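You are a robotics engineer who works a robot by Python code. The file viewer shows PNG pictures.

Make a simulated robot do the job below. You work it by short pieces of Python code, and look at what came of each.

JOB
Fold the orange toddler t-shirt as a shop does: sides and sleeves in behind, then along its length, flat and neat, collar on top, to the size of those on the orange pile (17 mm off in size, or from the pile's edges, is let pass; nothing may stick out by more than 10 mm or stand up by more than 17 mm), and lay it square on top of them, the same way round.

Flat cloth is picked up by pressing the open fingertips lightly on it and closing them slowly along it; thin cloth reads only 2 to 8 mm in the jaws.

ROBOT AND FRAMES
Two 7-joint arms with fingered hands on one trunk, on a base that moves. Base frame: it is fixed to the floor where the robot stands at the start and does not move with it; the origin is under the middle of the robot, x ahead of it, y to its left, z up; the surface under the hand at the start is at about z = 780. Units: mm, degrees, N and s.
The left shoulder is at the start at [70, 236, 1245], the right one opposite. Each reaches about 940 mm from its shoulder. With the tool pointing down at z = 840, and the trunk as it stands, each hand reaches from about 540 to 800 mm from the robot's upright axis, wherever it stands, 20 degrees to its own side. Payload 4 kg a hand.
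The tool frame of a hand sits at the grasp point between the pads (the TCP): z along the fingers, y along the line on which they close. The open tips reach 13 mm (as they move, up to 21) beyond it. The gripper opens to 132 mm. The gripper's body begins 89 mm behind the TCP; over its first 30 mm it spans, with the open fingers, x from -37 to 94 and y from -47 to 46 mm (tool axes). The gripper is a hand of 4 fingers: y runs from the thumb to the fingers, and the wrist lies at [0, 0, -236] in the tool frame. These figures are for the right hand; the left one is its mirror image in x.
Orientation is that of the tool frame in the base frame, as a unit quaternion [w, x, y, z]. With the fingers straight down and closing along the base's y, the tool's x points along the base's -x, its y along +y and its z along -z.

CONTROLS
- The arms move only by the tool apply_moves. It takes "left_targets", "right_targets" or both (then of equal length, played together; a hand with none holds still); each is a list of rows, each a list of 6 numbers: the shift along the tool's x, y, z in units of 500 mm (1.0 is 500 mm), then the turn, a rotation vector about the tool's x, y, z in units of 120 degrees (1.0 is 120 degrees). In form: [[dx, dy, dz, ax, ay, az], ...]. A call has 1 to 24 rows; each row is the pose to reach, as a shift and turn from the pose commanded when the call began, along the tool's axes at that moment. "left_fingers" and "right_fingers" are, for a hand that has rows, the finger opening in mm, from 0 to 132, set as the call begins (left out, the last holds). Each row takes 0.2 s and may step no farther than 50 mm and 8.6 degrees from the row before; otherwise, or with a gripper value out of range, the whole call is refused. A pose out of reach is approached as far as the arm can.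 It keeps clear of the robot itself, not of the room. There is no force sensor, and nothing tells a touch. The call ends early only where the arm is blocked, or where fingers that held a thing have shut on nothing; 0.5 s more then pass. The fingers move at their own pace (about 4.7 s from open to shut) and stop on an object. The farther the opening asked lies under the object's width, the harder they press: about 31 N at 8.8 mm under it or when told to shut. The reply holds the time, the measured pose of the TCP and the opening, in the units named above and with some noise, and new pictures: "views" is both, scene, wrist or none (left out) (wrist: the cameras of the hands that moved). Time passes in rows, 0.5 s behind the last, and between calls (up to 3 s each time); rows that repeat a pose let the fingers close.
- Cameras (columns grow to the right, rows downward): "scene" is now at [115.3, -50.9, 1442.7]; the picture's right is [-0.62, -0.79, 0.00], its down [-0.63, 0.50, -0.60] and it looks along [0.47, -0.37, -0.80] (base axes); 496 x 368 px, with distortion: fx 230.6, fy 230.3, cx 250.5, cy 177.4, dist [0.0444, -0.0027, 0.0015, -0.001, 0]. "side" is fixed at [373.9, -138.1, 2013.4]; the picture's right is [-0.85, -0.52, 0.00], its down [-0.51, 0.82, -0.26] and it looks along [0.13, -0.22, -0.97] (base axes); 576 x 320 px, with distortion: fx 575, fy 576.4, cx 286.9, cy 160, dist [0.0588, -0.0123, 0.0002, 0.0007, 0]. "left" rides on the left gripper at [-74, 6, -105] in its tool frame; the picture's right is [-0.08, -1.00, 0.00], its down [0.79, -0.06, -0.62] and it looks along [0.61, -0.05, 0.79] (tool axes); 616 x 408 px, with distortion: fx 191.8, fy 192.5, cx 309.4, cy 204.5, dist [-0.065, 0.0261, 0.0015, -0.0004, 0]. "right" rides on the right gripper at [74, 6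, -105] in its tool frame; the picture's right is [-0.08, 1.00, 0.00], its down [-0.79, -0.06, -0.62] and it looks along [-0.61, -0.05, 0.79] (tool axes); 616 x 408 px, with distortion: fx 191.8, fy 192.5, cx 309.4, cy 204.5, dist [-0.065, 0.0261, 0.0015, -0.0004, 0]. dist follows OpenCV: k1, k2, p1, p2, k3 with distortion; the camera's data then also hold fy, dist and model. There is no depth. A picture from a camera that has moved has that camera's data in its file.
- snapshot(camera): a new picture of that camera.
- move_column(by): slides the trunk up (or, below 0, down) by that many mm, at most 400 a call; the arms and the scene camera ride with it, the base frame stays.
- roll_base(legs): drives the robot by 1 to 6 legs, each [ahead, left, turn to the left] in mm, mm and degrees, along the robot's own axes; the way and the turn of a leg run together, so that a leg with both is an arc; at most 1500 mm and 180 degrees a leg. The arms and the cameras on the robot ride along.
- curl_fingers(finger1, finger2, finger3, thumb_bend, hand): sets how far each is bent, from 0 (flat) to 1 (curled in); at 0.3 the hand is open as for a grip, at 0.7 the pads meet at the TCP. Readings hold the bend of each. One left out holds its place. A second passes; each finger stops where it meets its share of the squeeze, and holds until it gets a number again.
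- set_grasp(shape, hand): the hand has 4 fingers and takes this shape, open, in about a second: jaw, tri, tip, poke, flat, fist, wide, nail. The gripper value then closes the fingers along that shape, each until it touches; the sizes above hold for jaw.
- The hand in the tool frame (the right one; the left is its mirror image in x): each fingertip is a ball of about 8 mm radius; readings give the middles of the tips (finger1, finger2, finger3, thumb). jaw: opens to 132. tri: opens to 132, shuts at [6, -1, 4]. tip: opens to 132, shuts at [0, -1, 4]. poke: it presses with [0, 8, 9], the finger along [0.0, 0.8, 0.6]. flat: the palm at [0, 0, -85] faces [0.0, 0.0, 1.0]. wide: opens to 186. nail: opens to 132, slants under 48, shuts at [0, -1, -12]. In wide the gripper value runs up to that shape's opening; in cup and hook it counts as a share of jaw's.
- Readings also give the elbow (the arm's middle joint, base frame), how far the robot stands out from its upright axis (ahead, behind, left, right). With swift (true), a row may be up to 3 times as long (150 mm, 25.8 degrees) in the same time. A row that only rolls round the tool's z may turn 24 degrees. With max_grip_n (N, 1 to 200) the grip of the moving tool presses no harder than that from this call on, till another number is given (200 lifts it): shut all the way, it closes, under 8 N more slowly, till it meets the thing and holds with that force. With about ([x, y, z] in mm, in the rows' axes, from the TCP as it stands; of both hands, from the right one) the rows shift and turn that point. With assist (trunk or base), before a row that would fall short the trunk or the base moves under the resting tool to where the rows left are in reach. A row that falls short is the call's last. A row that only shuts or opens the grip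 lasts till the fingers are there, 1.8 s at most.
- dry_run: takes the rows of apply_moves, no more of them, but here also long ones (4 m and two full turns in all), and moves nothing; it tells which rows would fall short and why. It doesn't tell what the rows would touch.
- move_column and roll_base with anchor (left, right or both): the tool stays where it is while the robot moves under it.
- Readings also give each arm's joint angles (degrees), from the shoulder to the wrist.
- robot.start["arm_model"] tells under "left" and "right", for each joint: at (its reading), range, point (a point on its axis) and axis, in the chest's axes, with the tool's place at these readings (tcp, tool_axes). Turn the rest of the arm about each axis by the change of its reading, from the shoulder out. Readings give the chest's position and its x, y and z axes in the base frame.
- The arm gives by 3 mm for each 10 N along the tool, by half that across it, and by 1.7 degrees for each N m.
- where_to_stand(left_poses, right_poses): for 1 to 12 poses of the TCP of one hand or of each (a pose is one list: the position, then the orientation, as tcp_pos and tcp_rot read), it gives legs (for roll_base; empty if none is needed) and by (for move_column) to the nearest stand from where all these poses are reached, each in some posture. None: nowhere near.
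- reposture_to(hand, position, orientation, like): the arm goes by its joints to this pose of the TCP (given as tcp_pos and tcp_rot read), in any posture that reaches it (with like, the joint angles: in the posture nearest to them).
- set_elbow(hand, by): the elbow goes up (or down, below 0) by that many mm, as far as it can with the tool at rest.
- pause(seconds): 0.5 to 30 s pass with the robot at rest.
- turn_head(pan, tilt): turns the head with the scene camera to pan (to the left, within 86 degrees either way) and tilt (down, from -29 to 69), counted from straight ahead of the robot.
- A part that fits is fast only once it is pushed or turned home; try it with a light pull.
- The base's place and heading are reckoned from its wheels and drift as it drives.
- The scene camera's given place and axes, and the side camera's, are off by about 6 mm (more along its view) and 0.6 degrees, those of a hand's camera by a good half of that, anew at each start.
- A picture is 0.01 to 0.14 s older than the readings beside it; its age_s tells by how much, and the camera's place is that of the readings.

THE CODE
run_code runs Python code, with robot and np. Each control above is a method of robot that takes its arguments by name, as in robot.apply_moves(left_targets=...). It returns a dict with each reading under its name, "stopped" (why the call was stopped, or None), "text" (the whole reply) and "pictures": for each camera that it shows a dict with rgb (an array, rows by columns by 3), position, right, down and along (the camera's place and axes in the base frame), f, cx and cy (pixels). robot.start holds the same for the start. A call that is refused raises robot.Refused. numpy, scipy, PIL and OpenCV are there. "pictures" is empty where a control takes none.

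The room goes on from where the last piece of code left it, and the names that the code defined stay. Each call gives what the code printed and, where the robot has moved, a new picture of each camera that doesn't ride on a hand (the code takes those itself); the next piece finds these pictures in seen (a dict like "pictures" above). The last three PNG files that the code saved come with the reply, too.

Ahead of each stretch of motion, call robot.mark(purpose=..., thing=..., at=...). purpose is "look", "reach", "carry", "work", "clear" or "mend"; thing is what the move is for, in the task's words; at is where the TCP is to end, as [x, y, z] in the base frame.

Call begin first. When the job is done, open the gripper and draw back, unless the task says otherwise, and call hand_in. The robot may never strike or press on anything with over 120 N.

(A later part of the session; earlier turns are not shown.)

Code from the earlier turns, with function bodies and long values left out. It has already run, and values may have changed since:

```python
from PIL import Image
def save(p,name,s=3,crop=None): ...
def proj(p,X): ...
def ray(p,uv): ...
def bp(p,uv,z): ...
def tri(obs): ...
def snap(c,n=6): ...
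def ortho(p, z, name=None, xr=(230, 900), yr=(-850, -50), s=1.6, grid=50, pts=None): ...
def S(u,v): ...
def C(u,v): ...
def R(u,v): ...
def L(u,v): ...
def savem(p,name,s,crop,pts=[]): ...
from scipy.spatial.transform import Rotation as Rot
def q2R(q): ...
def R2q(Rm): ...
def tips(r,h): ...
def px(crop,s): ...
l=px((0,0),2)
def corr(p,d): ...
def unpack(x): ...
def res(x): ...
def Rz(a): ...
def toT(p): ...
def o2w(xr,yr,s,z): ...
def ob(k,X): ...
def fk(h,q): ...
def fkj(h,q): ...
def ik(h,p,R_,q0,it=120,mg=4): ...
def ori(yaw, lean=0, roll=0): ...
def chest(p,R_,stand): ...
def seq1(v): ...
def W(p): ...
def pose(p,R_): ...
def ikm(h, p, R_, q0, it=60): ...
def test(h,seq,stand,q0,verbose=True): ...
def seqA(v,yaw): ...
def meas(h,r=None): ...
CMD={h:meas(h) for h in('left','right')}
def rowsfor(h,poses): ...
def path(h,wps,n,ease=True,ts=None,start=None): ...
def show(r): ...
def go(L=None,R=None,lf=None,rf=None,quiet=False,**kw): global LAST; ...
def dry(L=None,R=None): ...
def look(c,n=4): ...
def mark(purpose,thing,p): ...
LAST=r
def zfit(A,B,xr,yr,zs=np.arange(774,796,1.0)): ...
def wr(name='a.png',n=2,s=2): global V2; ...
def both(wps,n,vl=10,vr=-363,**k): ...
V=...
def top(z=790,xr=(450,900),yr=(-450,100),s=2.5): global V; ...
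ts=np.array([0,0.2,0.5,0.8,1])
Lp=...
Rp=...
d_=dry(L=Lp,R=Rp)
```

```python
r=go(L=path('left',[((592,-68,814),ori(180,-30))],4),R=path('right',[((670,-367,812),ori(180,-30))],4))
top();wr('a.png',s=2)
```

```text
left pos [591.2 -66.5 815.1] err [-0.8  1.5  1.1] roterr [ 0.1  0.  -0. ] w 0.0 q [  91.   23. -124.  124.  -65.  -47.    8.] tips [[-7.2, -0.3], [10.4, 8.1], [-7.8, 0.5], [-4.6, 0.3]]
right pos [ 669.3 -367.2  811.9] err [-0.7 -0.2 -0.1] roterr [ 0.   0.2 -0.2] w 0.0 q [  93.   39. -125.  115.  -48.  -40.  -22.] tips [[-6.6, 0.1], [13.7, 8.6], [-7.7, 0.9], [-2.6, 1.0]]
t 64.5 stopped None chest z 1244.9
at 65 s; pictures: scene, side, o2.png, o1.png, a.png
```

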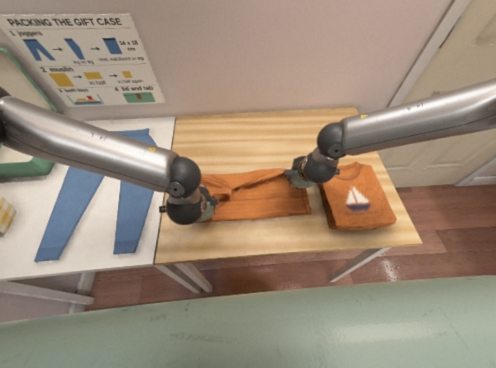

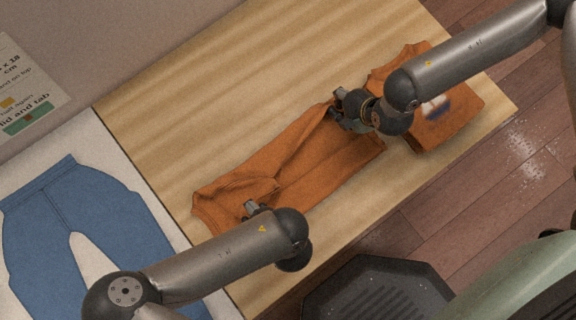

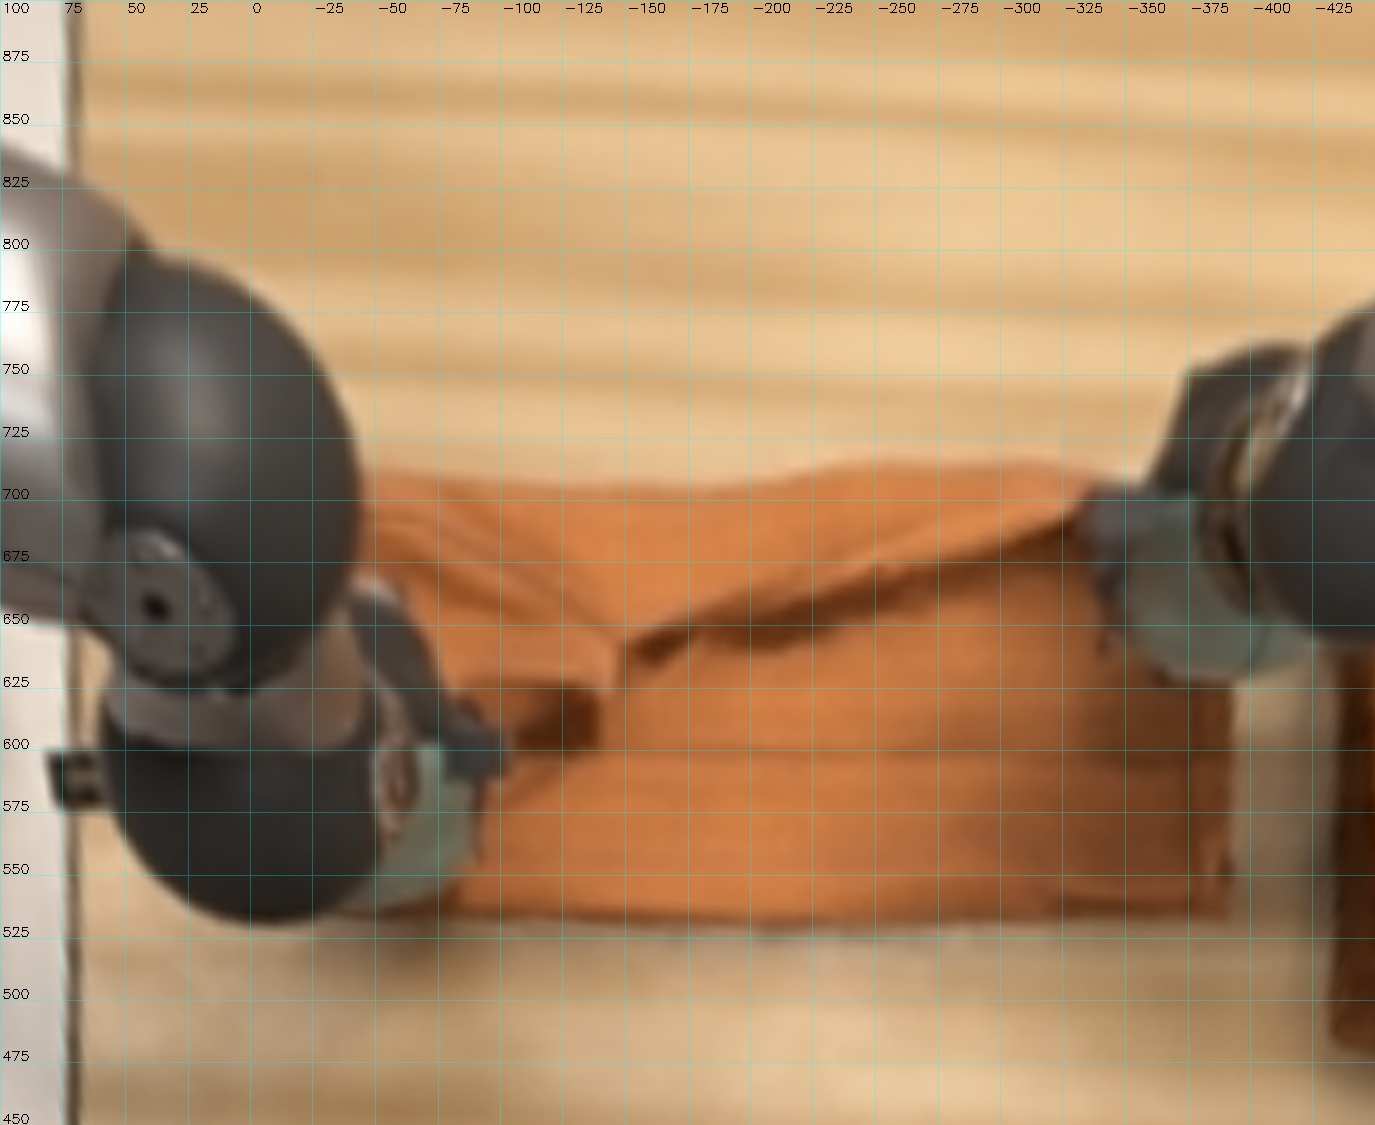

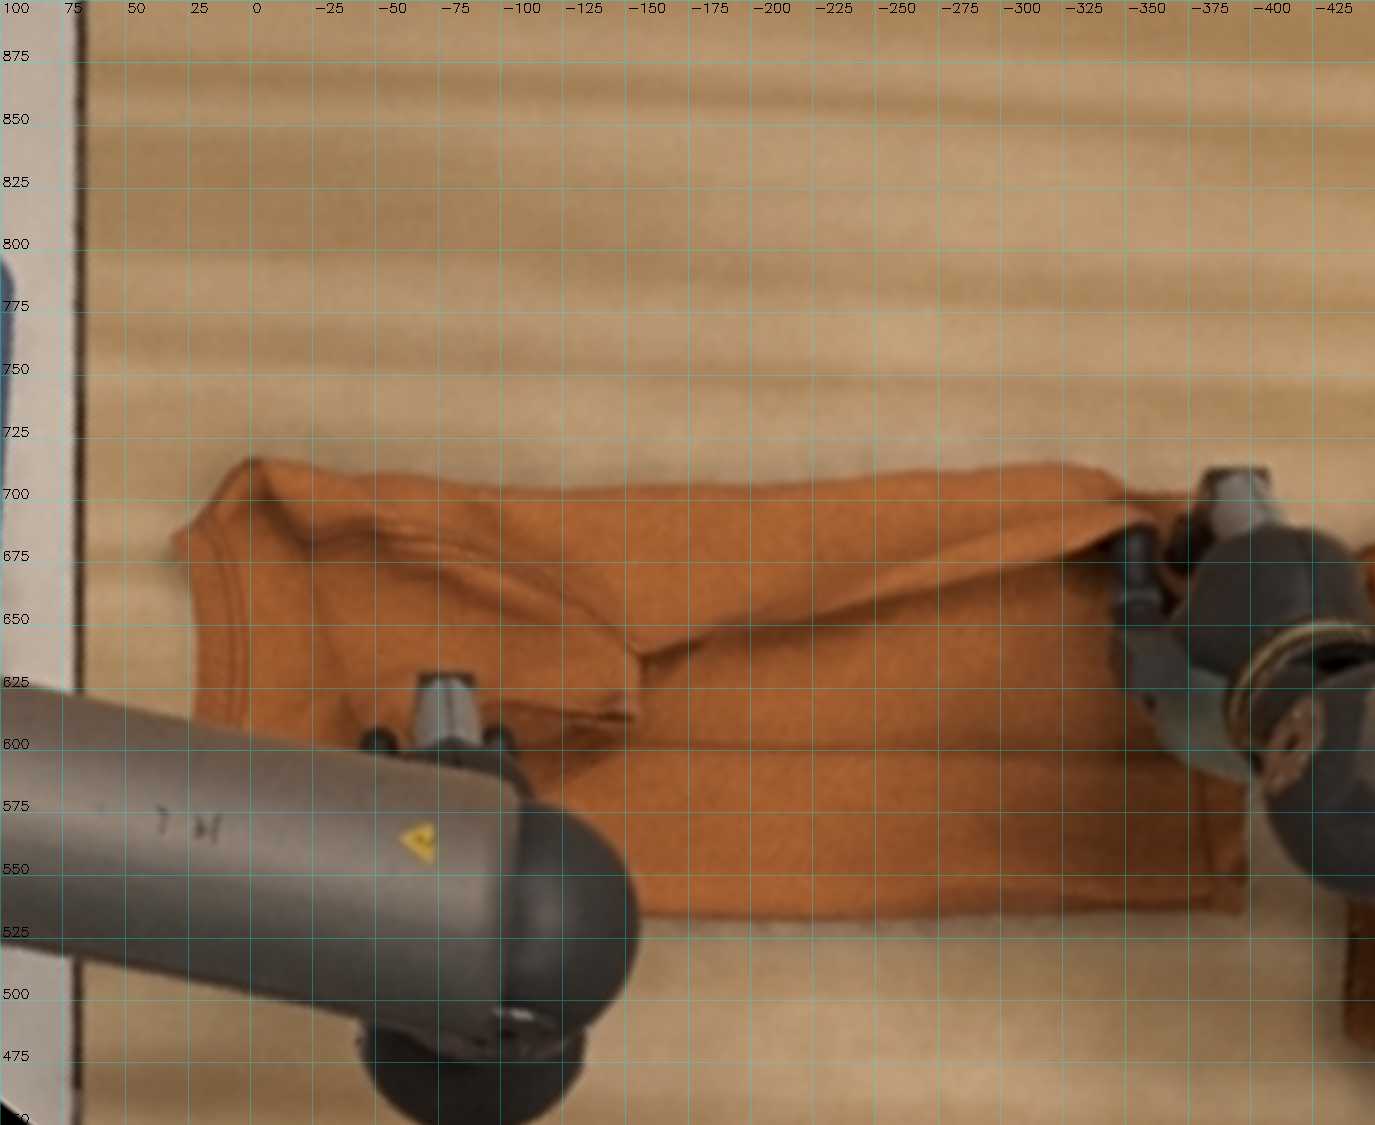

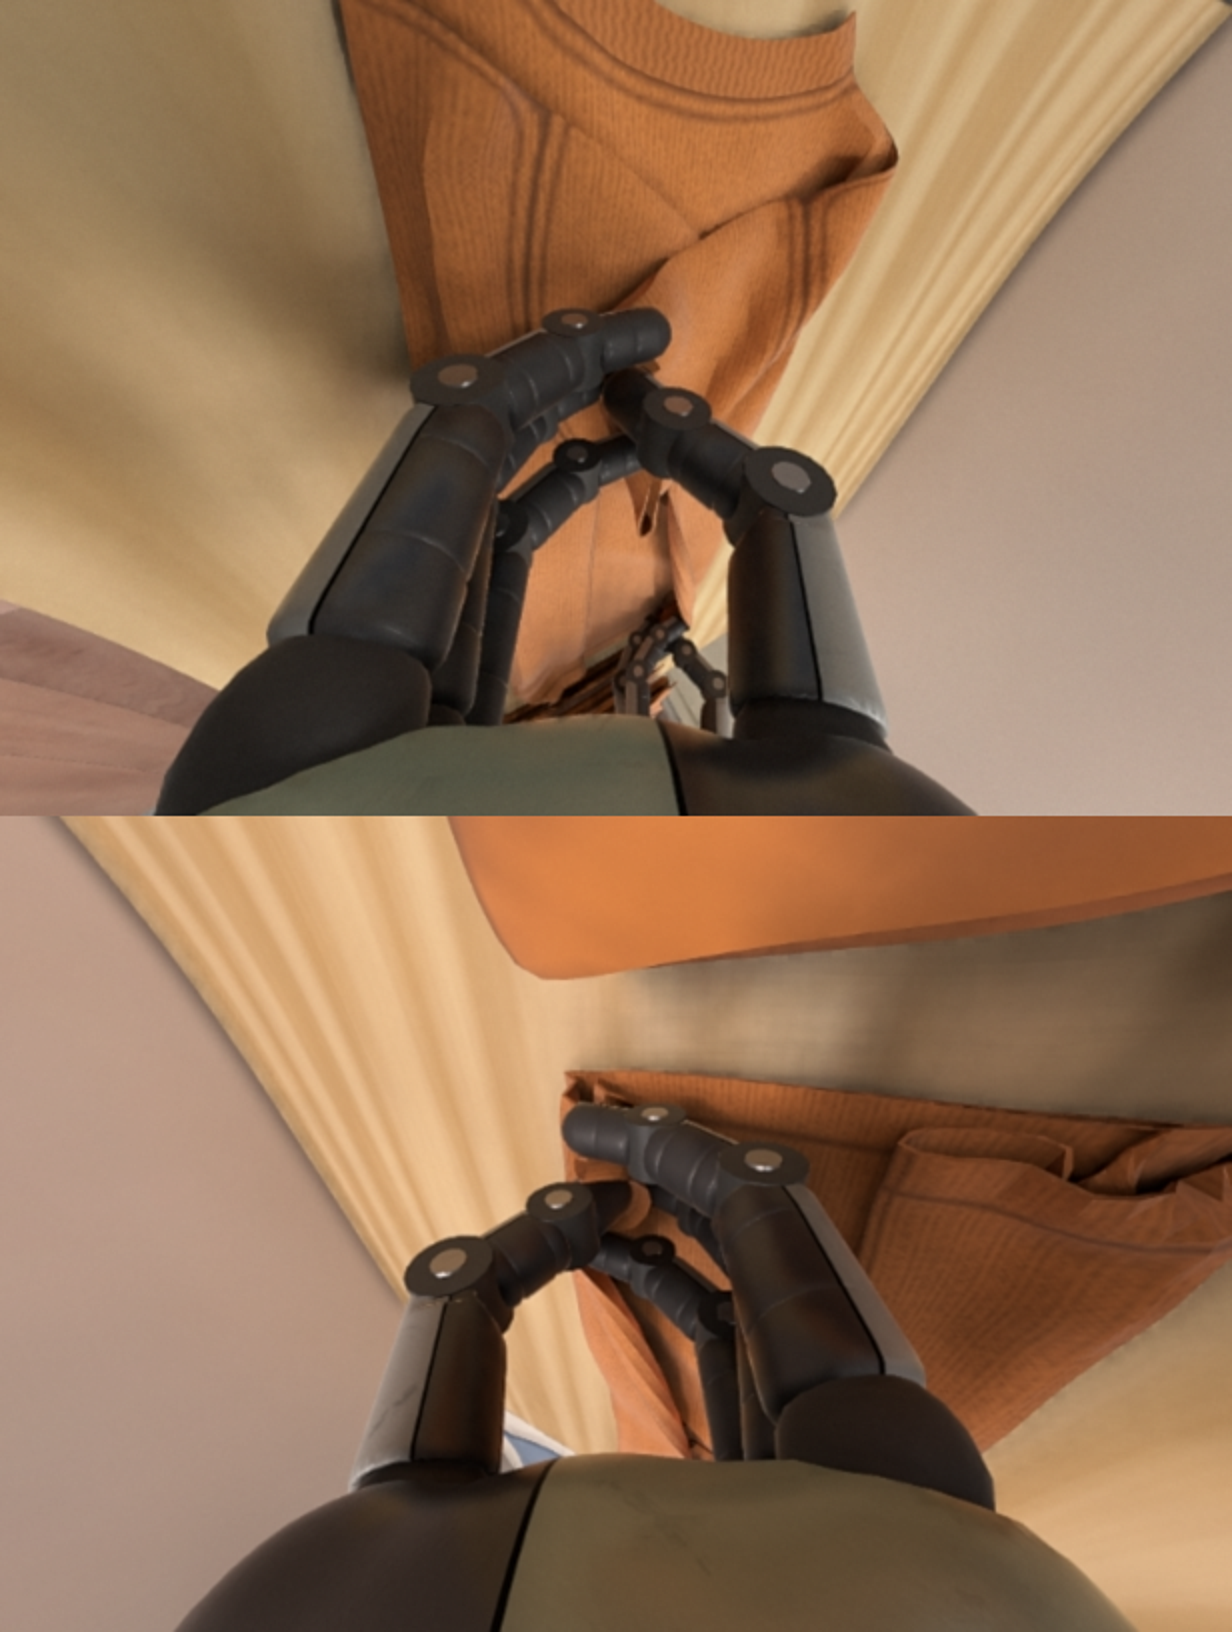

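```python
mark('clear','orange t-shirt',(590,-218,890))
ts=np.array([0,0.17,0.4,0.62,1])
Lp=path('left',[((590,-68,815),ori(180,-27)),((572,-68,816),ori(180,-12)),((545,-68,821),ori(180,-5)),((555,-60,900),ori(180,0))],16,ts=ts,ease=False)
Rp=path('right',[((668,-367,812),ori(180,-27)),((652,-367,811),ori(180,-12)),((626,-367,811),ori(180,-4)),((610,-367,900),ori(180,0))],16,ts=ts,ease=False)
d_=dry(L=Lp,R=Rp)
if 'every row is in reach' in d_['text']:
    r=go(L=Lp,R=Rp,lf=28,rf=28)
    top();wr('a.png',s=2)
```

```text
every row is in reach
left fingertips at the last pose, as now bent (base frame): [[512.0, -232.0, 901.0], [488.0, -247.0, 893.0], [497.0, -275.0, 901.0], [502.0, -253.0, 900.0]]
right fingertips at the last pose, as now bent (base frame): [[438.0, -583.0, 900.0], [429.0, -554.0, 892.0], [456.0, -540.0, 899.0], [444.0, -560.0, 899.0]]
left pos [554.6 -58.5 901. ] err [-0.4  1.5  1. ] roterr [0.1 0.2 0.2] w 27.2 q [ 103.   30. -111.  120.  -72.    2.   -2.] tips [[21.9, 4.7], [21.9, 5.2], [21.1, 6.5], [-23.6, 3.6]]
right pos [ 610.2 -367.5  899.5] err [ 0.2 -0.5 -0.5] roterr [ 0.2  0.  -0.2] w 27.7 q [ 105.   38. -115.  112.  -71.    4.  -17.] tips [[22.3, 4.8], [21.1, 4.9], [22.2, 5.0], [-23.2, 3.9]]
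t 68.3 stopped None chest z 1244.6
at 68 s; pictures: scene, side, o2.png, o1.png, a.png
```

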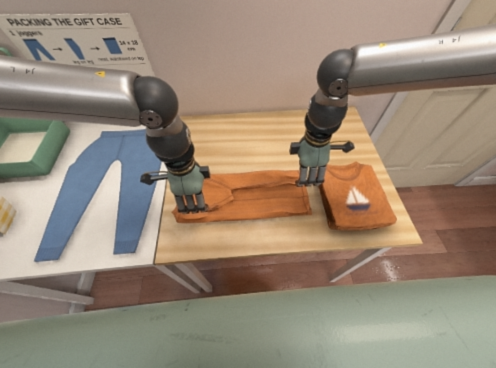

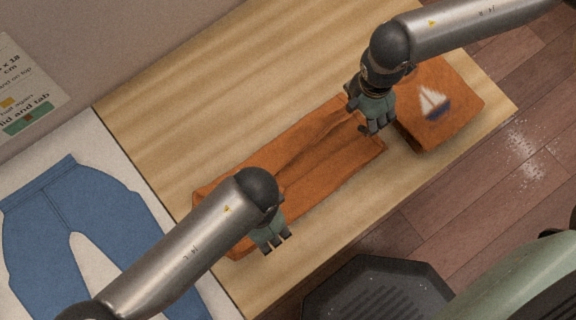

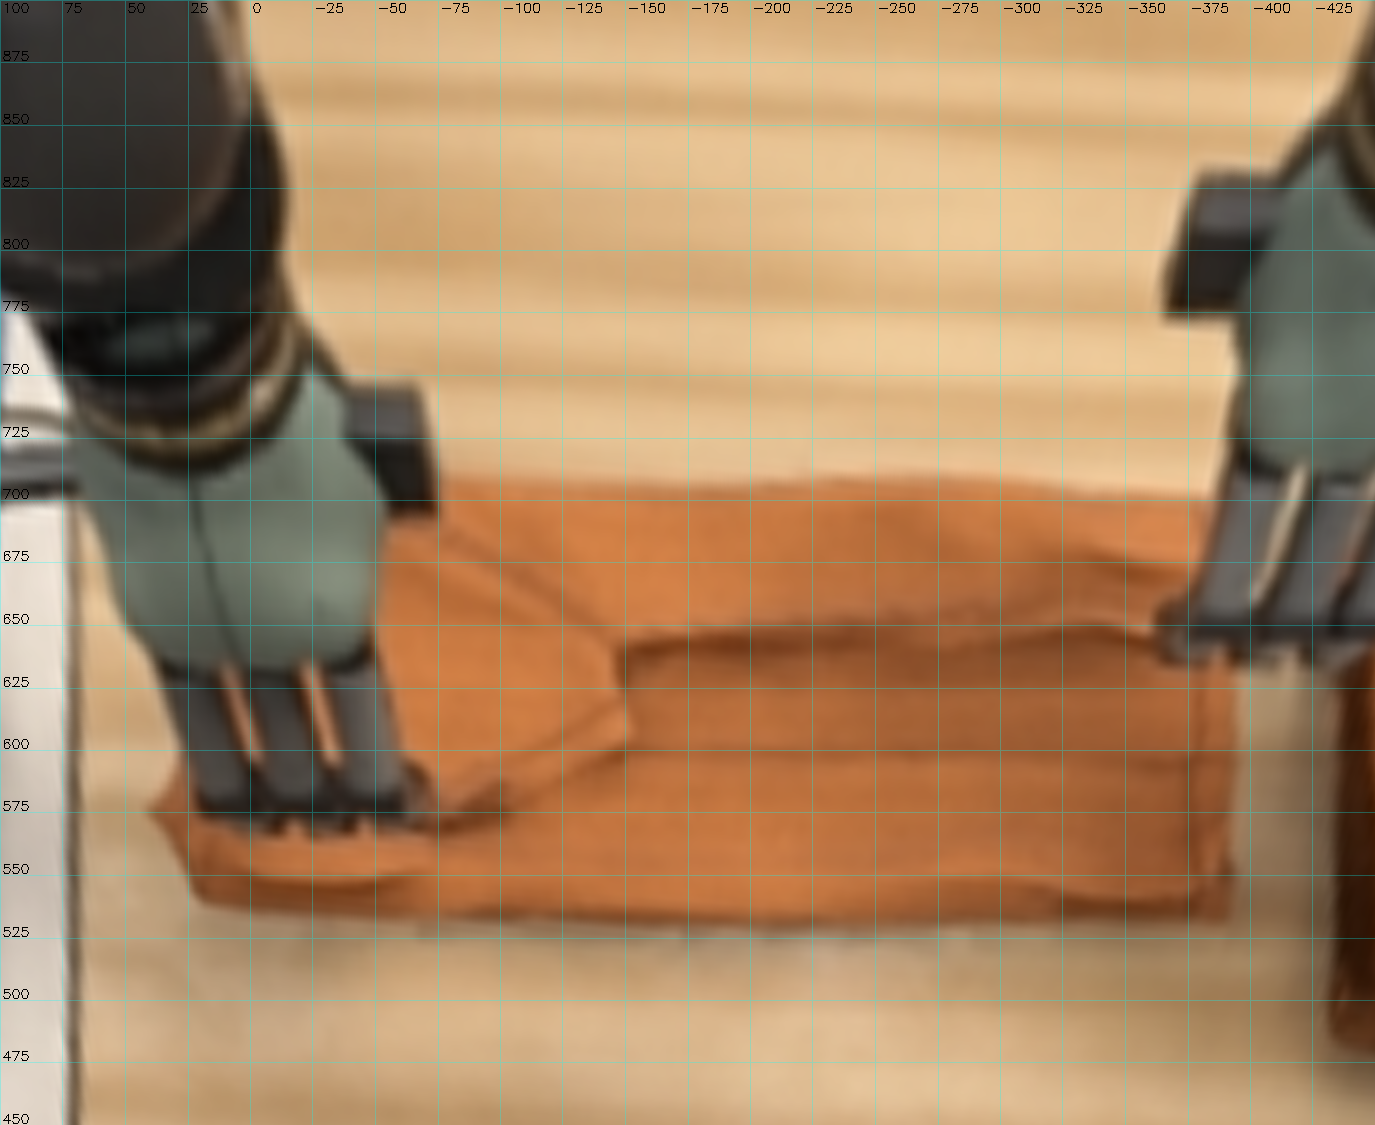

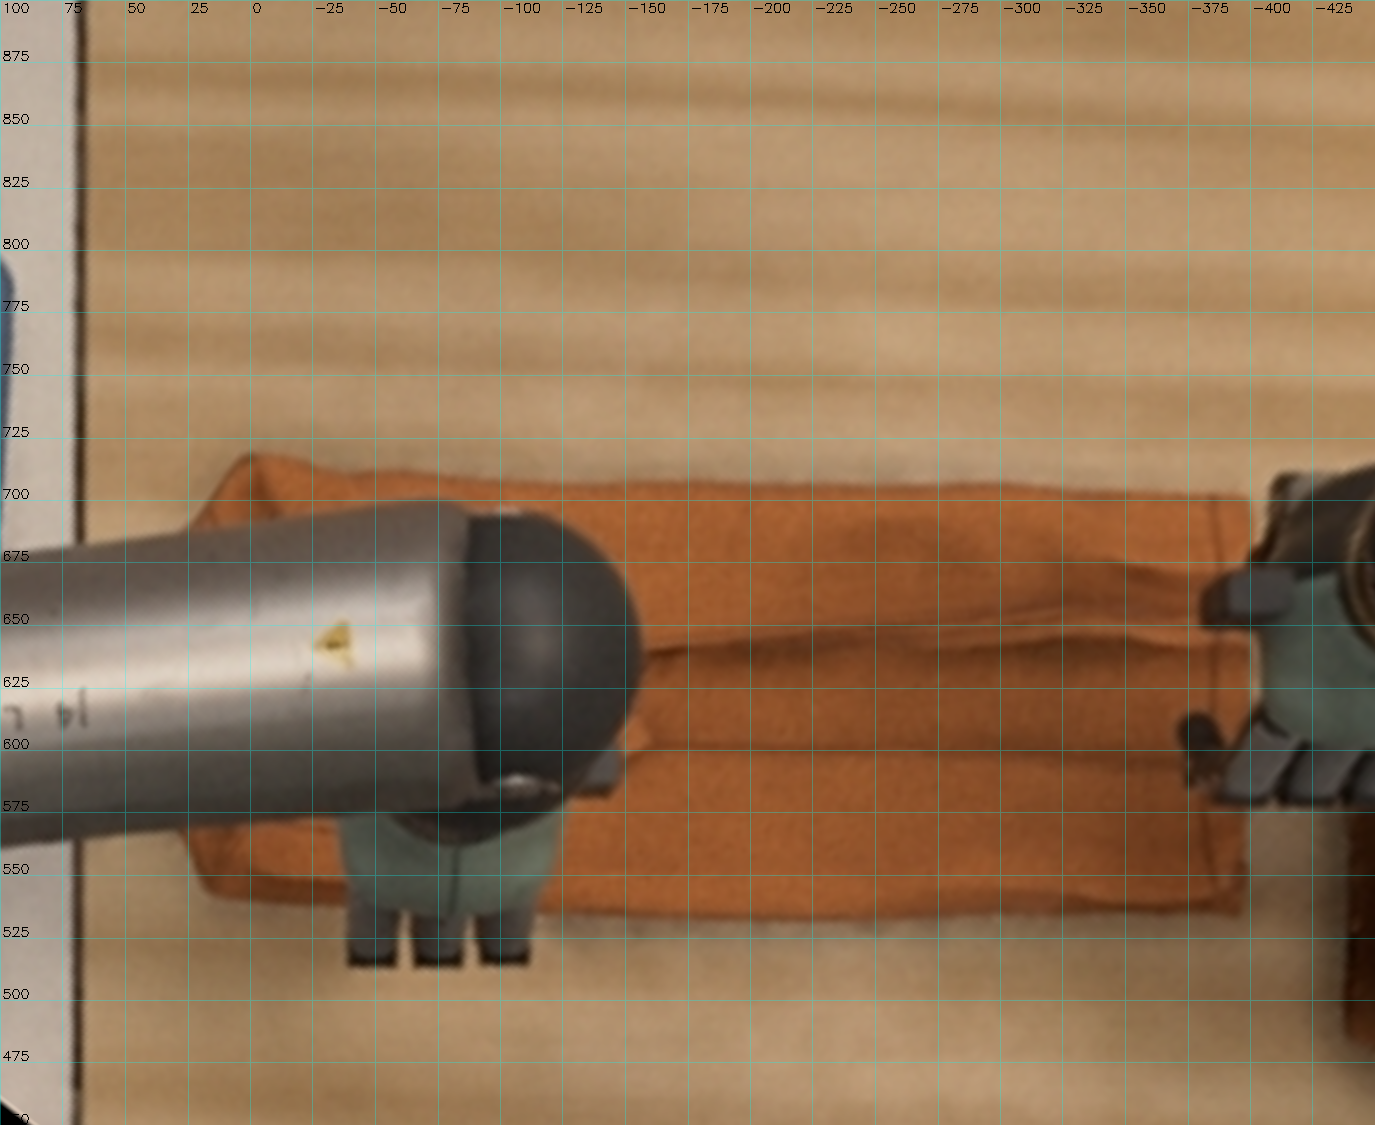

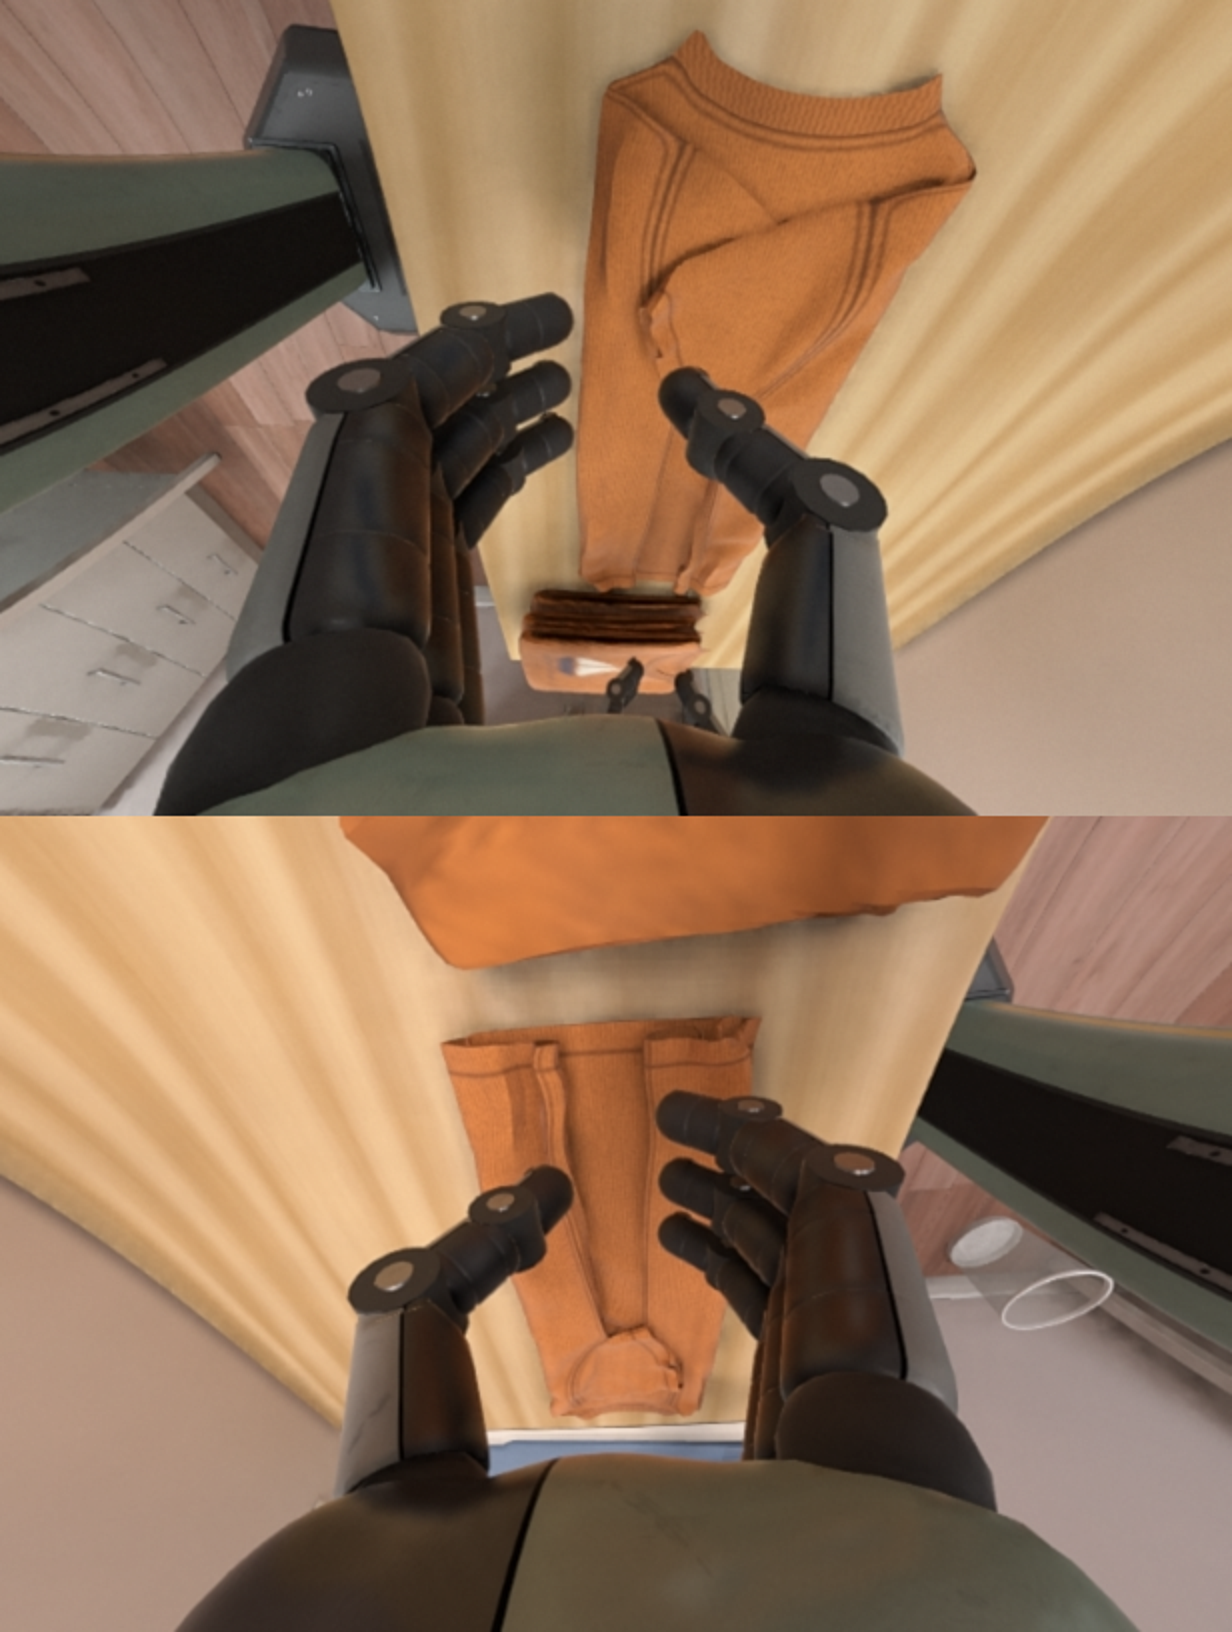

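```python
V2={c:look(c,6) for c in('left','right')}
A=ortho(V2['left'],790,None,xr=(500,750),yr=(-180,70),s=3,grid=25);B=ortho(V2['right'],792,None,xr=(500,750),yr=(-450,-200),s=3,grid=25)
Image.fromarray(np.hstack([A,B])).save('o1.png')
def seqB(h):
    u=678 if h=='left' else 558; v=-462 if h=='left' else -582
    return [((u,-370,798),ori(90)),((u,-190,950),ori(90,-15)),((u,-15,825),ori(90,-28)),((u,20,825),ori(90,-5)),((u,-170,800),ori(90,15)),((u,-170,1050),ori(90,0)),((700,v,1080),ori(180,-10)),((470,v,875),ori(180,-33))]
import time
t0=time.time();resu=[]
for su in(60,110):
  for sv in(-200,-290,-380):
    for hd in(0,-20):
      s_=(su,sv,hd,1245)
      a1,_=test('left',seqB('left'),s_,LAST['left_joint angles'],False);a2,_=test('right',seqB('right'),s_,LAST['right_joint angles'],False)
      print(s_,a1,a2)
print(time.time()-t0)
```

```text
(60, -200, 0, 1245) [-73, 28, 32, 25, 1, 18, -94, -60] [23, 12, -112, -47, 30, 25, 13, 7]
(60, -200, -20, 1245) [20, 24, 33, 21, 15, 15, 1, -5] [23, -41, -197, -151, 12, 1, 15, 19]
(60, -290, 0, 1245) [-7, 27, 26, 24, 14, 17, -42, -19] [24, -6, -167, -119, 25, 11, 15, 1]
(60, -290, -20, 1245) [23, 21, 23, 20, 15, 11, 17, 6] [14, -94, -253, -200, -13, -54, 19, 14]
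(60, -380, 0, 1245) [17, 24, 18, 19, 15, 15, 6, 4] [23, -60, -227, -173, 10, -20, 18, 1]
(60, -380, -20, 1245) [23, 17, 12, 16, 15, 6, 18, 10] [2, -151, -317, -284, -82, -113, 15, 14]
(110, -200, 0, 1245) [-31, 29, 35, 24, 11, 22, -79, -77] [23, 14, -105, -36, 30, 26, 12, 1]
(110, -200, -20, 1245) [23, 24, 35, 20, 16, 16, 8, -26] [24, -26, -189, -124, 16, 6, 19, 11]
(110, -290, 0, 1245) [9, 27, 28, 24, 16, 20, -17, -39] [24, 2, -161, -106, 26, 14, 15, -31]
(110, -290, -20, 1245) [24, 20, 24, 18, 15, 11, 20, 1] [18, -81, -246, -190, 3, -37, 21, 6]
(110, -380, 0, 1245) [23, 24, 19, 22, 16, 16, 12, -8] [24, -52, -221, -180, 13, -7, 18, -37]
(110, -380, -20, 1245) [23, 15, 11, 17, 14, 5, 19, 4] [6, -140, -306, -277, -52, -100, 23, 6]
6.762874603271484
at 68 s; pictures: o1.png
```

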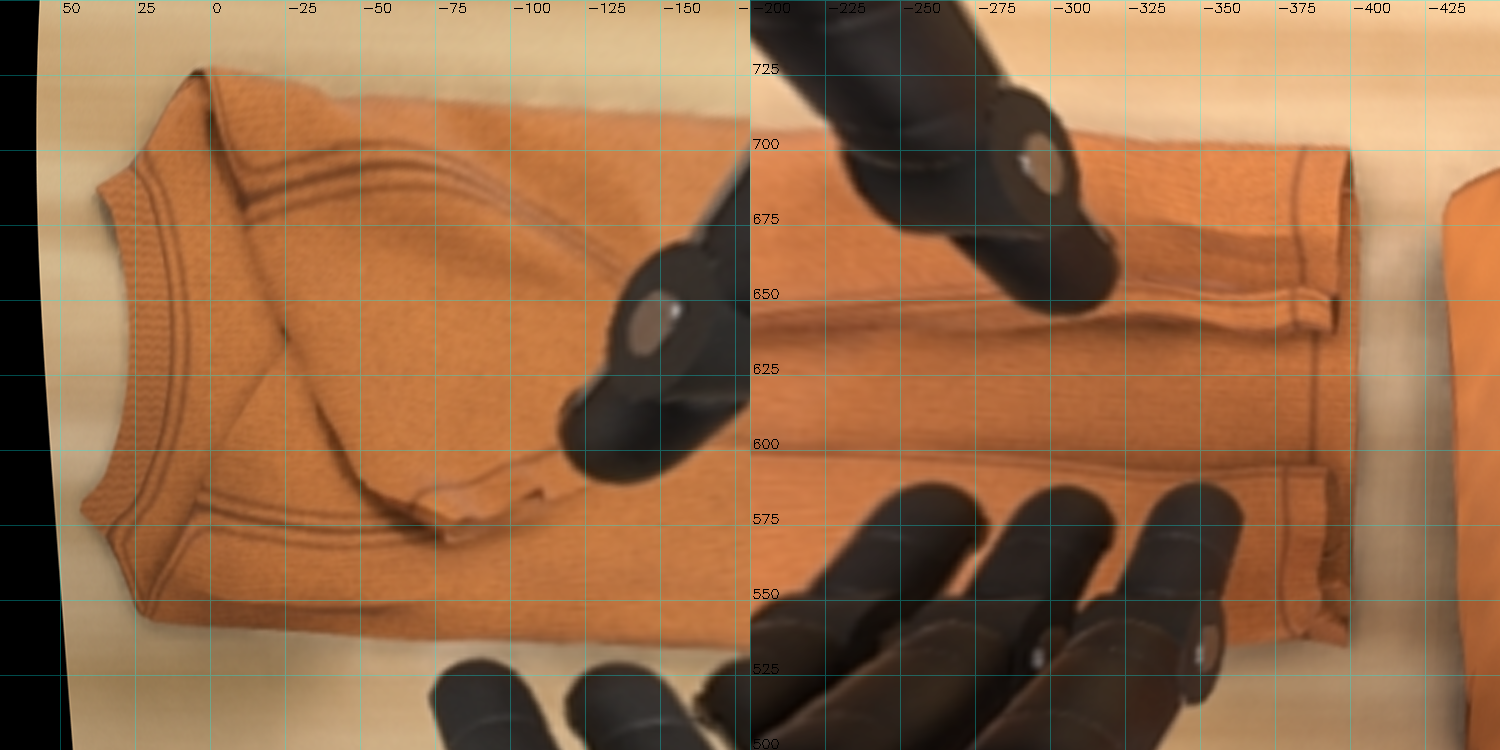

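```python
def seqB(h):
    u=678 if h=='left' else 558; v=-462 if h=='left' else -582
    return [((u,-375,798),ori(90)),((u,-290,990),ori(90,-10)),((u,-120,825),ori(90,-25)),((u,-85,825),ori(90,-5)),((u,-275,800),ori(90,15)),((u,-275,1050),ori(90,0)),((690,v,1080),ori(180,-12)),((470,v,875),ori(180,-33))]
t0=time.time();resu=[]
for su in(80,130):
  for sv in(-260,-180,-100,-20):
    for hd in(10,0,-12,-25,-40):
      s_=(su,sv,hd,1245)
      a1,_=test('left',seqB('left'),s_,LAST['left_joint angles'],False);a2,_=test('right',seqB('right'),s_,LAST['right_joint angles'],False)
      resu.append((min(a1[:6]+a2[:6]),min(a1+a2),s_,a1,a2))
for x in sorted(resu,key=lambda x:-x[0])[:14]:print(x)
print(time.time()-t0)
```

```text
(-25, -91, (130, -20, -25, 1245), [-25, 27, 36, 25, -17, 19, -76, -91], [23, 21, -25, 8, 30, 24, 14, 33])
(-34, -78, (130, -260, 10, 1245), [-34, 17, 34, 25, -27, 9, -73, -78], [22, 22, -21, 10, 28, 22, 6, -50])
(-36, -93, (130, -180, 0, 1245), [-36, 19, 36, 25, -28, 10, -73, -93], [22, 21, -16, 11, 30, 23, 10, 1])
(-40, -145, (80, -20, -25, 1245), [-40, 24, 37, 24, -35, 14, -78, -29], [23, 20, -37, 4, 28, 23, -17, -145])
(-41, -97, (130, -100, -12, 1245), [-41, 23, 36, 25, -25, 14, -72, -97], [23, 21, -19, 10, 30, 24, 15, 14])
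(-57, -83, (80, -260, 10, 1245), [-57, 10, 31, 25, -49, -6, -83, -61], [22, 20, -27, 10, 31, 23, 9, -22])
(-57, -100, (80, -180, 0, 1245), [-57, 13, 36, 25, -48, 2, -100, -75], [23, 20, -23, 10, 31, 23, 12, 6])
(-63, -98, (80, -100, -12, 1245), [-63, 19, 37, 25, -45, 8, -98, -23], [23, 20, -27, 8, 30, 23, 15, 20])
(-64, -64, (130, -260, 0, 1245), [4, 27, 35, 25, 6, 22, -21, -60], [23, 23, -64, -5, 30, 26, 14, -38])
(-65, -65, (130, -180, -12, 1245), [8, 27, 35, 24, 9, 22, -20, -64], [23, 23, -65, -6, 30, 26, 17, 5])
(-70, -70, (80, -260, 0, 1245), [-15, 26, 35, 24, -10, 17, -38, -40], [23, 21, -70, -14, 30, 25, 15, -6])
(-70, -70, (130, -100, -25, 1245), [13, 26, 35, 23, 13, 21, -17, -57], [24, 20, -70, -12, 30, 26, 19, 22])
(-73, -73, (80, -180, -12, 1245), [-3, 26, 36, 24, 2, 19, -39, -44], [24, 21, -73, -17, 30, 25, 17, 12])
(-80, -80, (80, -100, -25, 1245), [5, 25, 36, 23, 9, 18, -26, -38], [23, 16, -80, -28, 29, 22, 13, 29])
10.851519107818604
at 68 s; pictures: none, as the robot has not moved
```

```python
for gap in(130,120,110):
    print(gap)
    dry(L=[((620+gap/2,-150,900),ori(135)),((620+gap/2,-260,900),ori(90)),((620+gap/2,-260,820),ori(90))],R=[((620-gap/2,-350,900),ori(135)),((620-gap/2,-260,900),ori(90)),((620-gap/2,-260,820),ori(90))])
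def seqB(h):
    u=678 if h=='left' else 558
    return [((u,-378,798),ori(90)),((u,-295,990),ori(90,-5)),((u,-125,825),ori(90,-12)),((u,-90,825),ori(90,-3)),((u,-280,800),ori(90,18)),((u,-280,1060),ori(90,0))]
resu=[]
for su,sv in((128,-182),(160,-182),(160,-230),(128,-240)):
  for z in(1245,1150):
    for hd in(0,-6,-12):
      s_=(su,sv,hd,z)
      a1,_=test('left',seqB('left'),s_,LAST['left_joint angles'],False);a2,_=test('right',seqB('right'),s_,LAST['right_joint angles'],False)
      resu.append((min(a1+a2),s_,a1,a2))
for x in sorted(resu,key=lambda x:-x[0]):print(x)
```

```text
130
every row is in reach
left fingertips at the last pose, as now bent (base frame): [[578.0, -471.0, 816.0], [556.0, -463.0, 816.0], [535.0, -456.0, 815.0], [540.0, -506.0, 817.0]]
right fingertips at the last pose, as now bent (base frame): [[414.0, -411.0, 815.0], [435.0, -419.0, 815.0], [457.0, -427.0, 815.0], [419.0, -461.0, 817.0]]
120
right hand would fall short: row 3 (row 3: the arm would meet the other arm; short by 21.0 mm and 0.0 degrees; another posture of the arm reaches the last pose; with assist the robot looks for a place from which the rows are in reach)
left fingertips at the last pose, as now bent (base frame): [[573.0, -470.0, 816.0], [552.0, -461.0, 816.0], [530.0, -454.0, 815.0], [535.0, -504.0, 817.0]]
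right fingertips at the last pose, as now bent (base frame): [[418.0, -412.0, 815.0], [440.0, -421.0, 815.0], [461.0, -429.0, 815.0], [424.0, -463.0, 817.0]]
110
every row is in reach
left fingertips at the last pose, as now bent (base frame): [[569.0, -468.0, 816.0], [547.0, -460.0, 816.0], [525.0, -452.0, 815.0], [531.0, -503.0, 817.0]]
right fingertips at the last pose, as now bent (base frame): [[423.0, -414.0, 815.0], [444.0, -422.0, 815.0], [466.0, -430.0, 815.0], [428.0, -464.0, 817.0]]
(1, (160, -182, -6, 1150), [4, 23, 27, 22, 1, 18], [21, 24, 6, 9, 21, 23])
(1, (160, -230, 0, 1150), [4, 22, 27, 23, 1, 17], [17, 23, 5, 8, 19, 23])
(-2, (160, -182, -12, 1150), [12, 25, 25, 21, 9, 22], [23, 25, -2, 3, 26, 24])
(-3, (128, -240, 0, 1150), [2, 21, 27, 22, -3, 15], [22, 24, 3, 6, 25, 23])
(-4, (160, -230, 0, 1245), [2, 23, 29, 24, -4, 20], [22, 21, 4, 7, 27, 21])
(-6, (160, -182, -6, 1245), [1, 23, 29, 24, -6, 20], [22, 22, 4, 8, 30, 22])
(-7, (128, -182, -12, 1150), [10, 24, 26, 21, 7, 19], [23, 24, -7, 2, 30, 24])
(-7, (160, -182, -12, 1245), [11, 26, 28, 23, 7, 23], [23, 25, -7, 3, 31, 27])
(-7, (160, -230, -6, 1150), [12, 26, 26, 21, 9, 22], [22, 25, -7, 2, 24, 24])
(-9, (128, -182, -6, 1150), [-4, 20, 27, 22, -9, 14], [22, 23, 5, 8, 28, 23])
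(-9, (128, -240, 0, 1245), [-6, 22, 29, 24, -9, 18], [23, 24, 2, 5, 32, 26])
(-11, (128, -182, -12, 1245), [7, 25, 28, 23, 5, 22], [23, 24, -11, 2, 31, 26])
(-12, (160, -230, -6, 1245), [11, 26, 28, 23, 7, 24], [23, 25, -12, 2, 31, 26])
(-16, (128, -182, -6, 1245), [-13, 22, 29, 24, -16, 18], [23, 24, 4, 7, 32, 25])
(-17, (128, -240, -6, 1150), [12, 24, 25, 21, 8, 20], [23, 25, -17, -4, 31, 25])
(-21, (128, -240, -6, 1245), [10, 25, 28, 23, 7, 22], [23, 25, -21, -7, 31, 27])
(-26, (160, -182, 0, 1150), [-19, 15, 28, 24, -26, 10], [16, 19, 11, 14, 17, 20])
(-31, (160, -182, 0, 1245), [-26, 16, 30, 25, -31, 12], [21, 17, 9, 13, 25, 17])
(-33, (160, -230, -12, 1150), [20, 25, 24, 19, 15, 21], [24, 26, -33, -20, 29, 25])
(-35, (128, -182, 0, 1150), [-33, 12, 28, 23, -35, 5], [20, 21, 10, 14, 23, 21])
(-36, (160, -230, -12, 1245), [19, 25, 27, 22, 14, 23], [24, 24, -36, -22, 31, 28])
(-41, (128, -182, 0, 1245), [-38, 13, 29, 24, -41, 9], [22, 22, 9, 13, 31, 23])
(-43, (128, -240, -12, 1150), [21, 23, 24, 19, 14, 19], [24, 22, -43, -31, 31, 25])
(-46, (128, -240, -12, 1245), [19, 24, 28, 22, 13, 21], [24, 21, -46, -33, 31, 25])
at 68 s; pictures: scene, side
```

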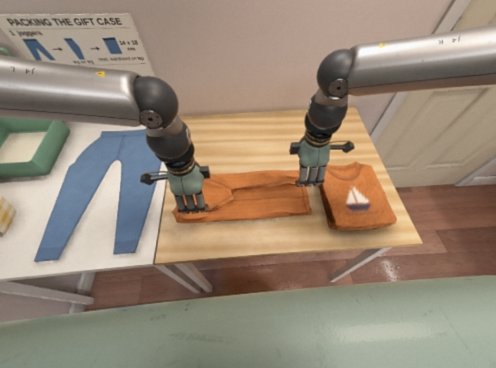

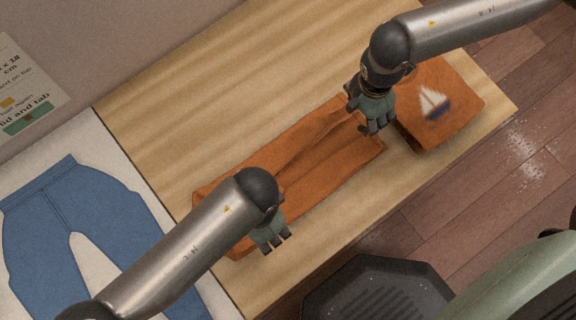

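```python
def totool(h,p,uv,xt):
    pp,R_=meas(h);d=R_.T@ray(p,uv)[0];c_=R_.T@(p['position']-pp);return (c_+d*(xt-c_[0])/d[0]).round(1)
for nm,uv,xt in[('thumb big joint',(393,460),12),('outer edge',(350,485),12),('thumb small joint',(499,386),10),('thumb prox outer',(345,640),10),('finger big joint',(855,349),35),('finger outer',(903,362),35),('finger small',(752,292),33)]:
    print(nm,totool('right',V2['right'],l(*uv),xt))
ims=[ortho(V2['right'],z,None,xr=(440,720),yr=(-380-100,-380),s=3,grid=25) for z in(800,820,840)]
Image.fromarray(np.hstack(ims)).save('o1.png')
V={c:look(c,6) for c in('scene','side')}
ims=[ortho(V['scene'],z,None,xr=(440,720),yr=(-640,-380),s=3,grid=25) for z in(786,842)]
Image.fromarray(np.hstack(ims)).save('o2.png')
```

```text
thumb big joint [ 12.  -52.  -44.3]
outer edge [ 12.  -58.7 -51.5]
thumb small joint [ 10.  -34.6 -13.3]
thumb prox outer [ 10.  -43.  -82.5]
finger big joint [ 35.   45.9 -46. ]
finger outer [ 35.   51.8 -51.2]
finger small [ 33.   36.8 -12.1]
at 68 s; pictures: o1.png, o2.png
```

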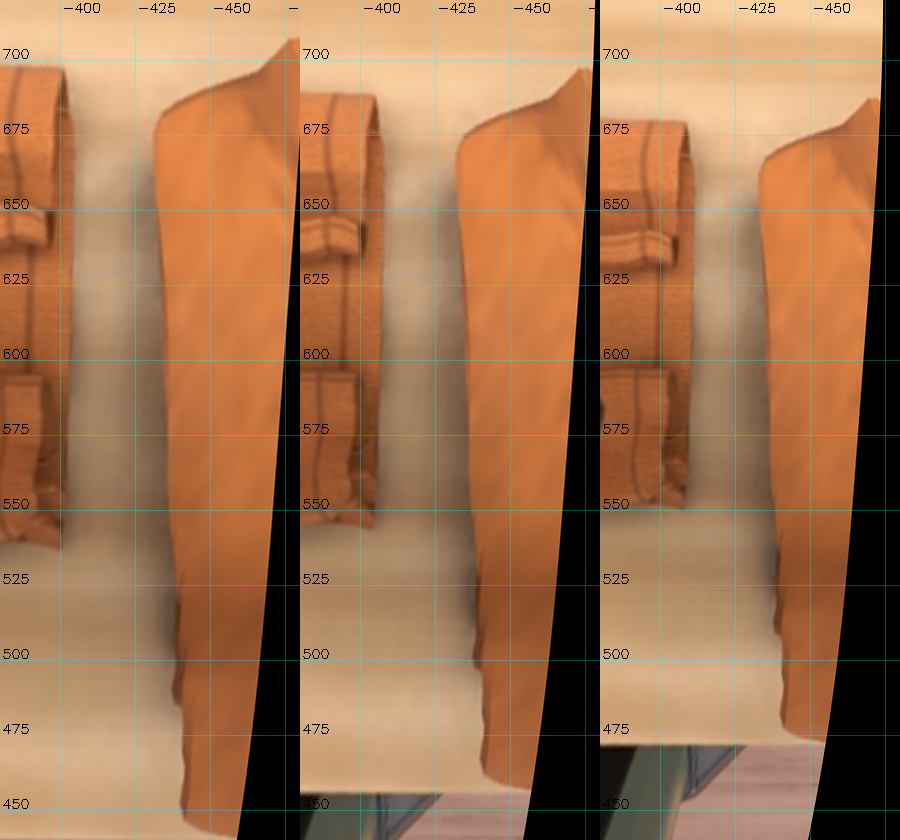

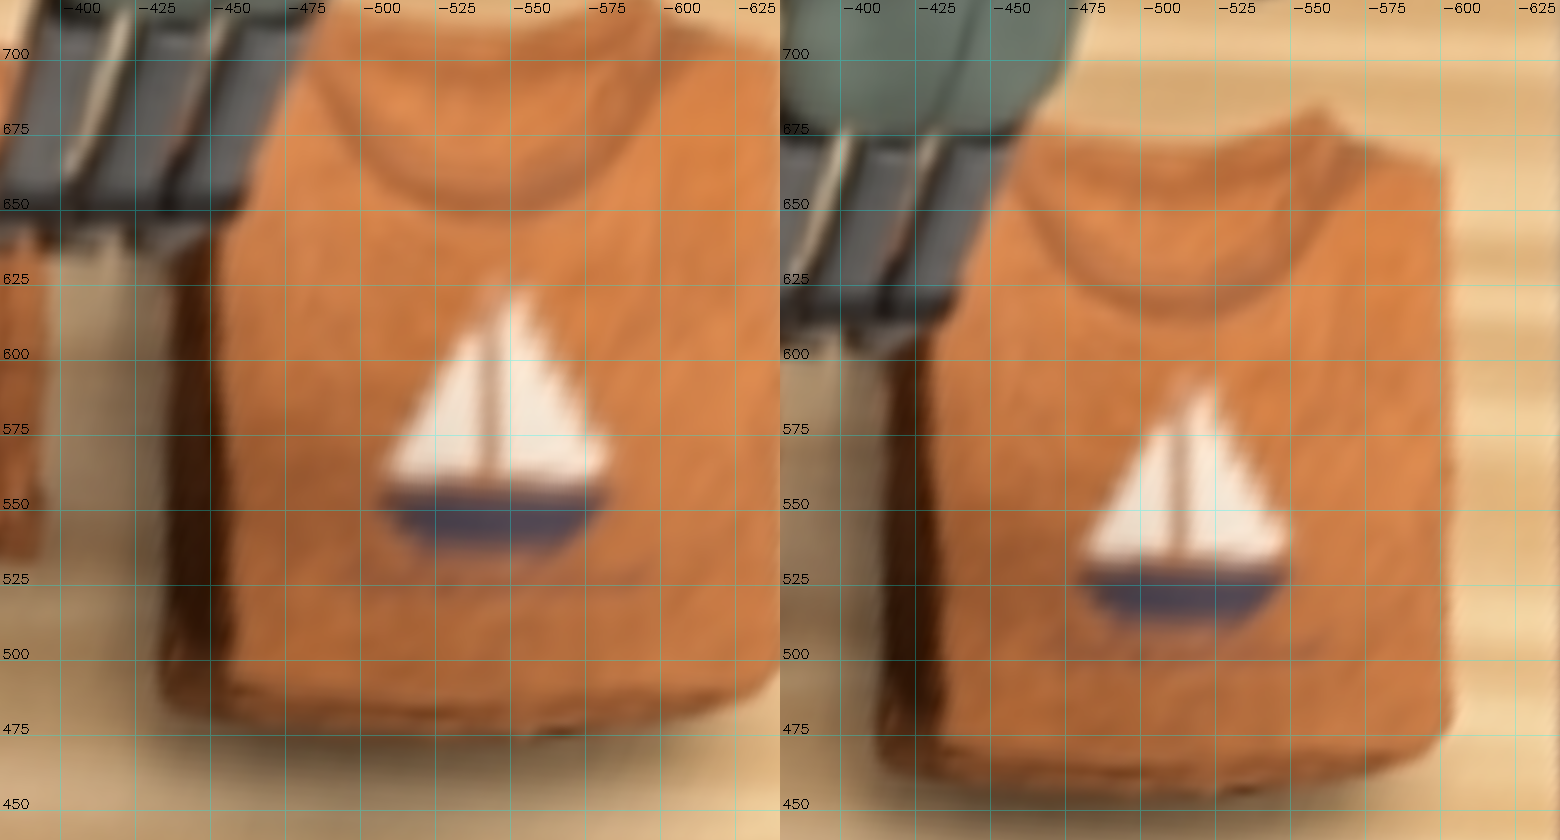

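```python
mark('reach','orange t-shirt: hem corners',(618,-366,800))
r=robot.roll_base(legs=[[18.0,-7.0,-10.4]]);LAST=r
def sync():
    for h in CMD: CMD[h]=meas(h)
r=robot.pause(seconds=0.5) if False else r
sync();print(r['robot x, y, heading'],r['stopped']);show(r)
OL=ori(90,2,0)@Rot.from_euler('y',3,degrees=True).as_matrix();OR=ori(90,2,0)@Rot.from_euler('y',-3,degrees=True).as_matrix()
print(OL.round(2),OR.round(2))
Lp=path('left',[((670,-220,900),ori(135)),((683,-364,865),OL)],16);Rp=path('right',[((555,-410,900),ori(130)),((553,-364,865),OR)],16)
d_=dry(L=Lp,R=Rp)
```

```text
[64.8, -234.3, -30.9] None
left pos [ 587.8 -148.1  901. ] err [0. 0. 0.] roterr [0. 0. 0.] w 27.2 q [ 103.   30. -111.  120.  -72.    2.   -2.] tips [[21.9, 4.7], [21.9, 5.2], [21.1, 6.5], [-23.6, 3.6]]
right pos [ 585.4 -461.4  899.7] err [0. 0. 0.] roterr [0. 0. 0.] w 27.7 q [ 105.   38. -115.  112.  -71.    4.  -17.] tips [[22.3, 4.8], [21.1, 4.9], [22.2, 5.0], [-23.2, 3.9]]
t 69.9 stopped None chest z 1244.6
[[-1.    0.   -0.05]
 [-0.    1.    0.03]
 [ 0.05  0.03 -1.  ]] [[-1.    0.    0.05]
 [ 0.    1.    0.03]
 [-0.05  0.03 -1.  ]]
every row is in reach
left fingertips at the last pose, as now bent (base frame): [[539.0, -568.0, 860.0], [518.0, -560.0, 861.0], [496.0, -553.0, 861.0], [501.0, -603.0, 860.0]]
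right fingertips at the last pose, as now bent (base frame): [[375.0, -506.0, 859.0], [397.0, -514.0, 861.0], [418.0, -523.0, 862.0], [381.0, -557.0, 861.0]]
at 70 s; pictures: scene, side
```

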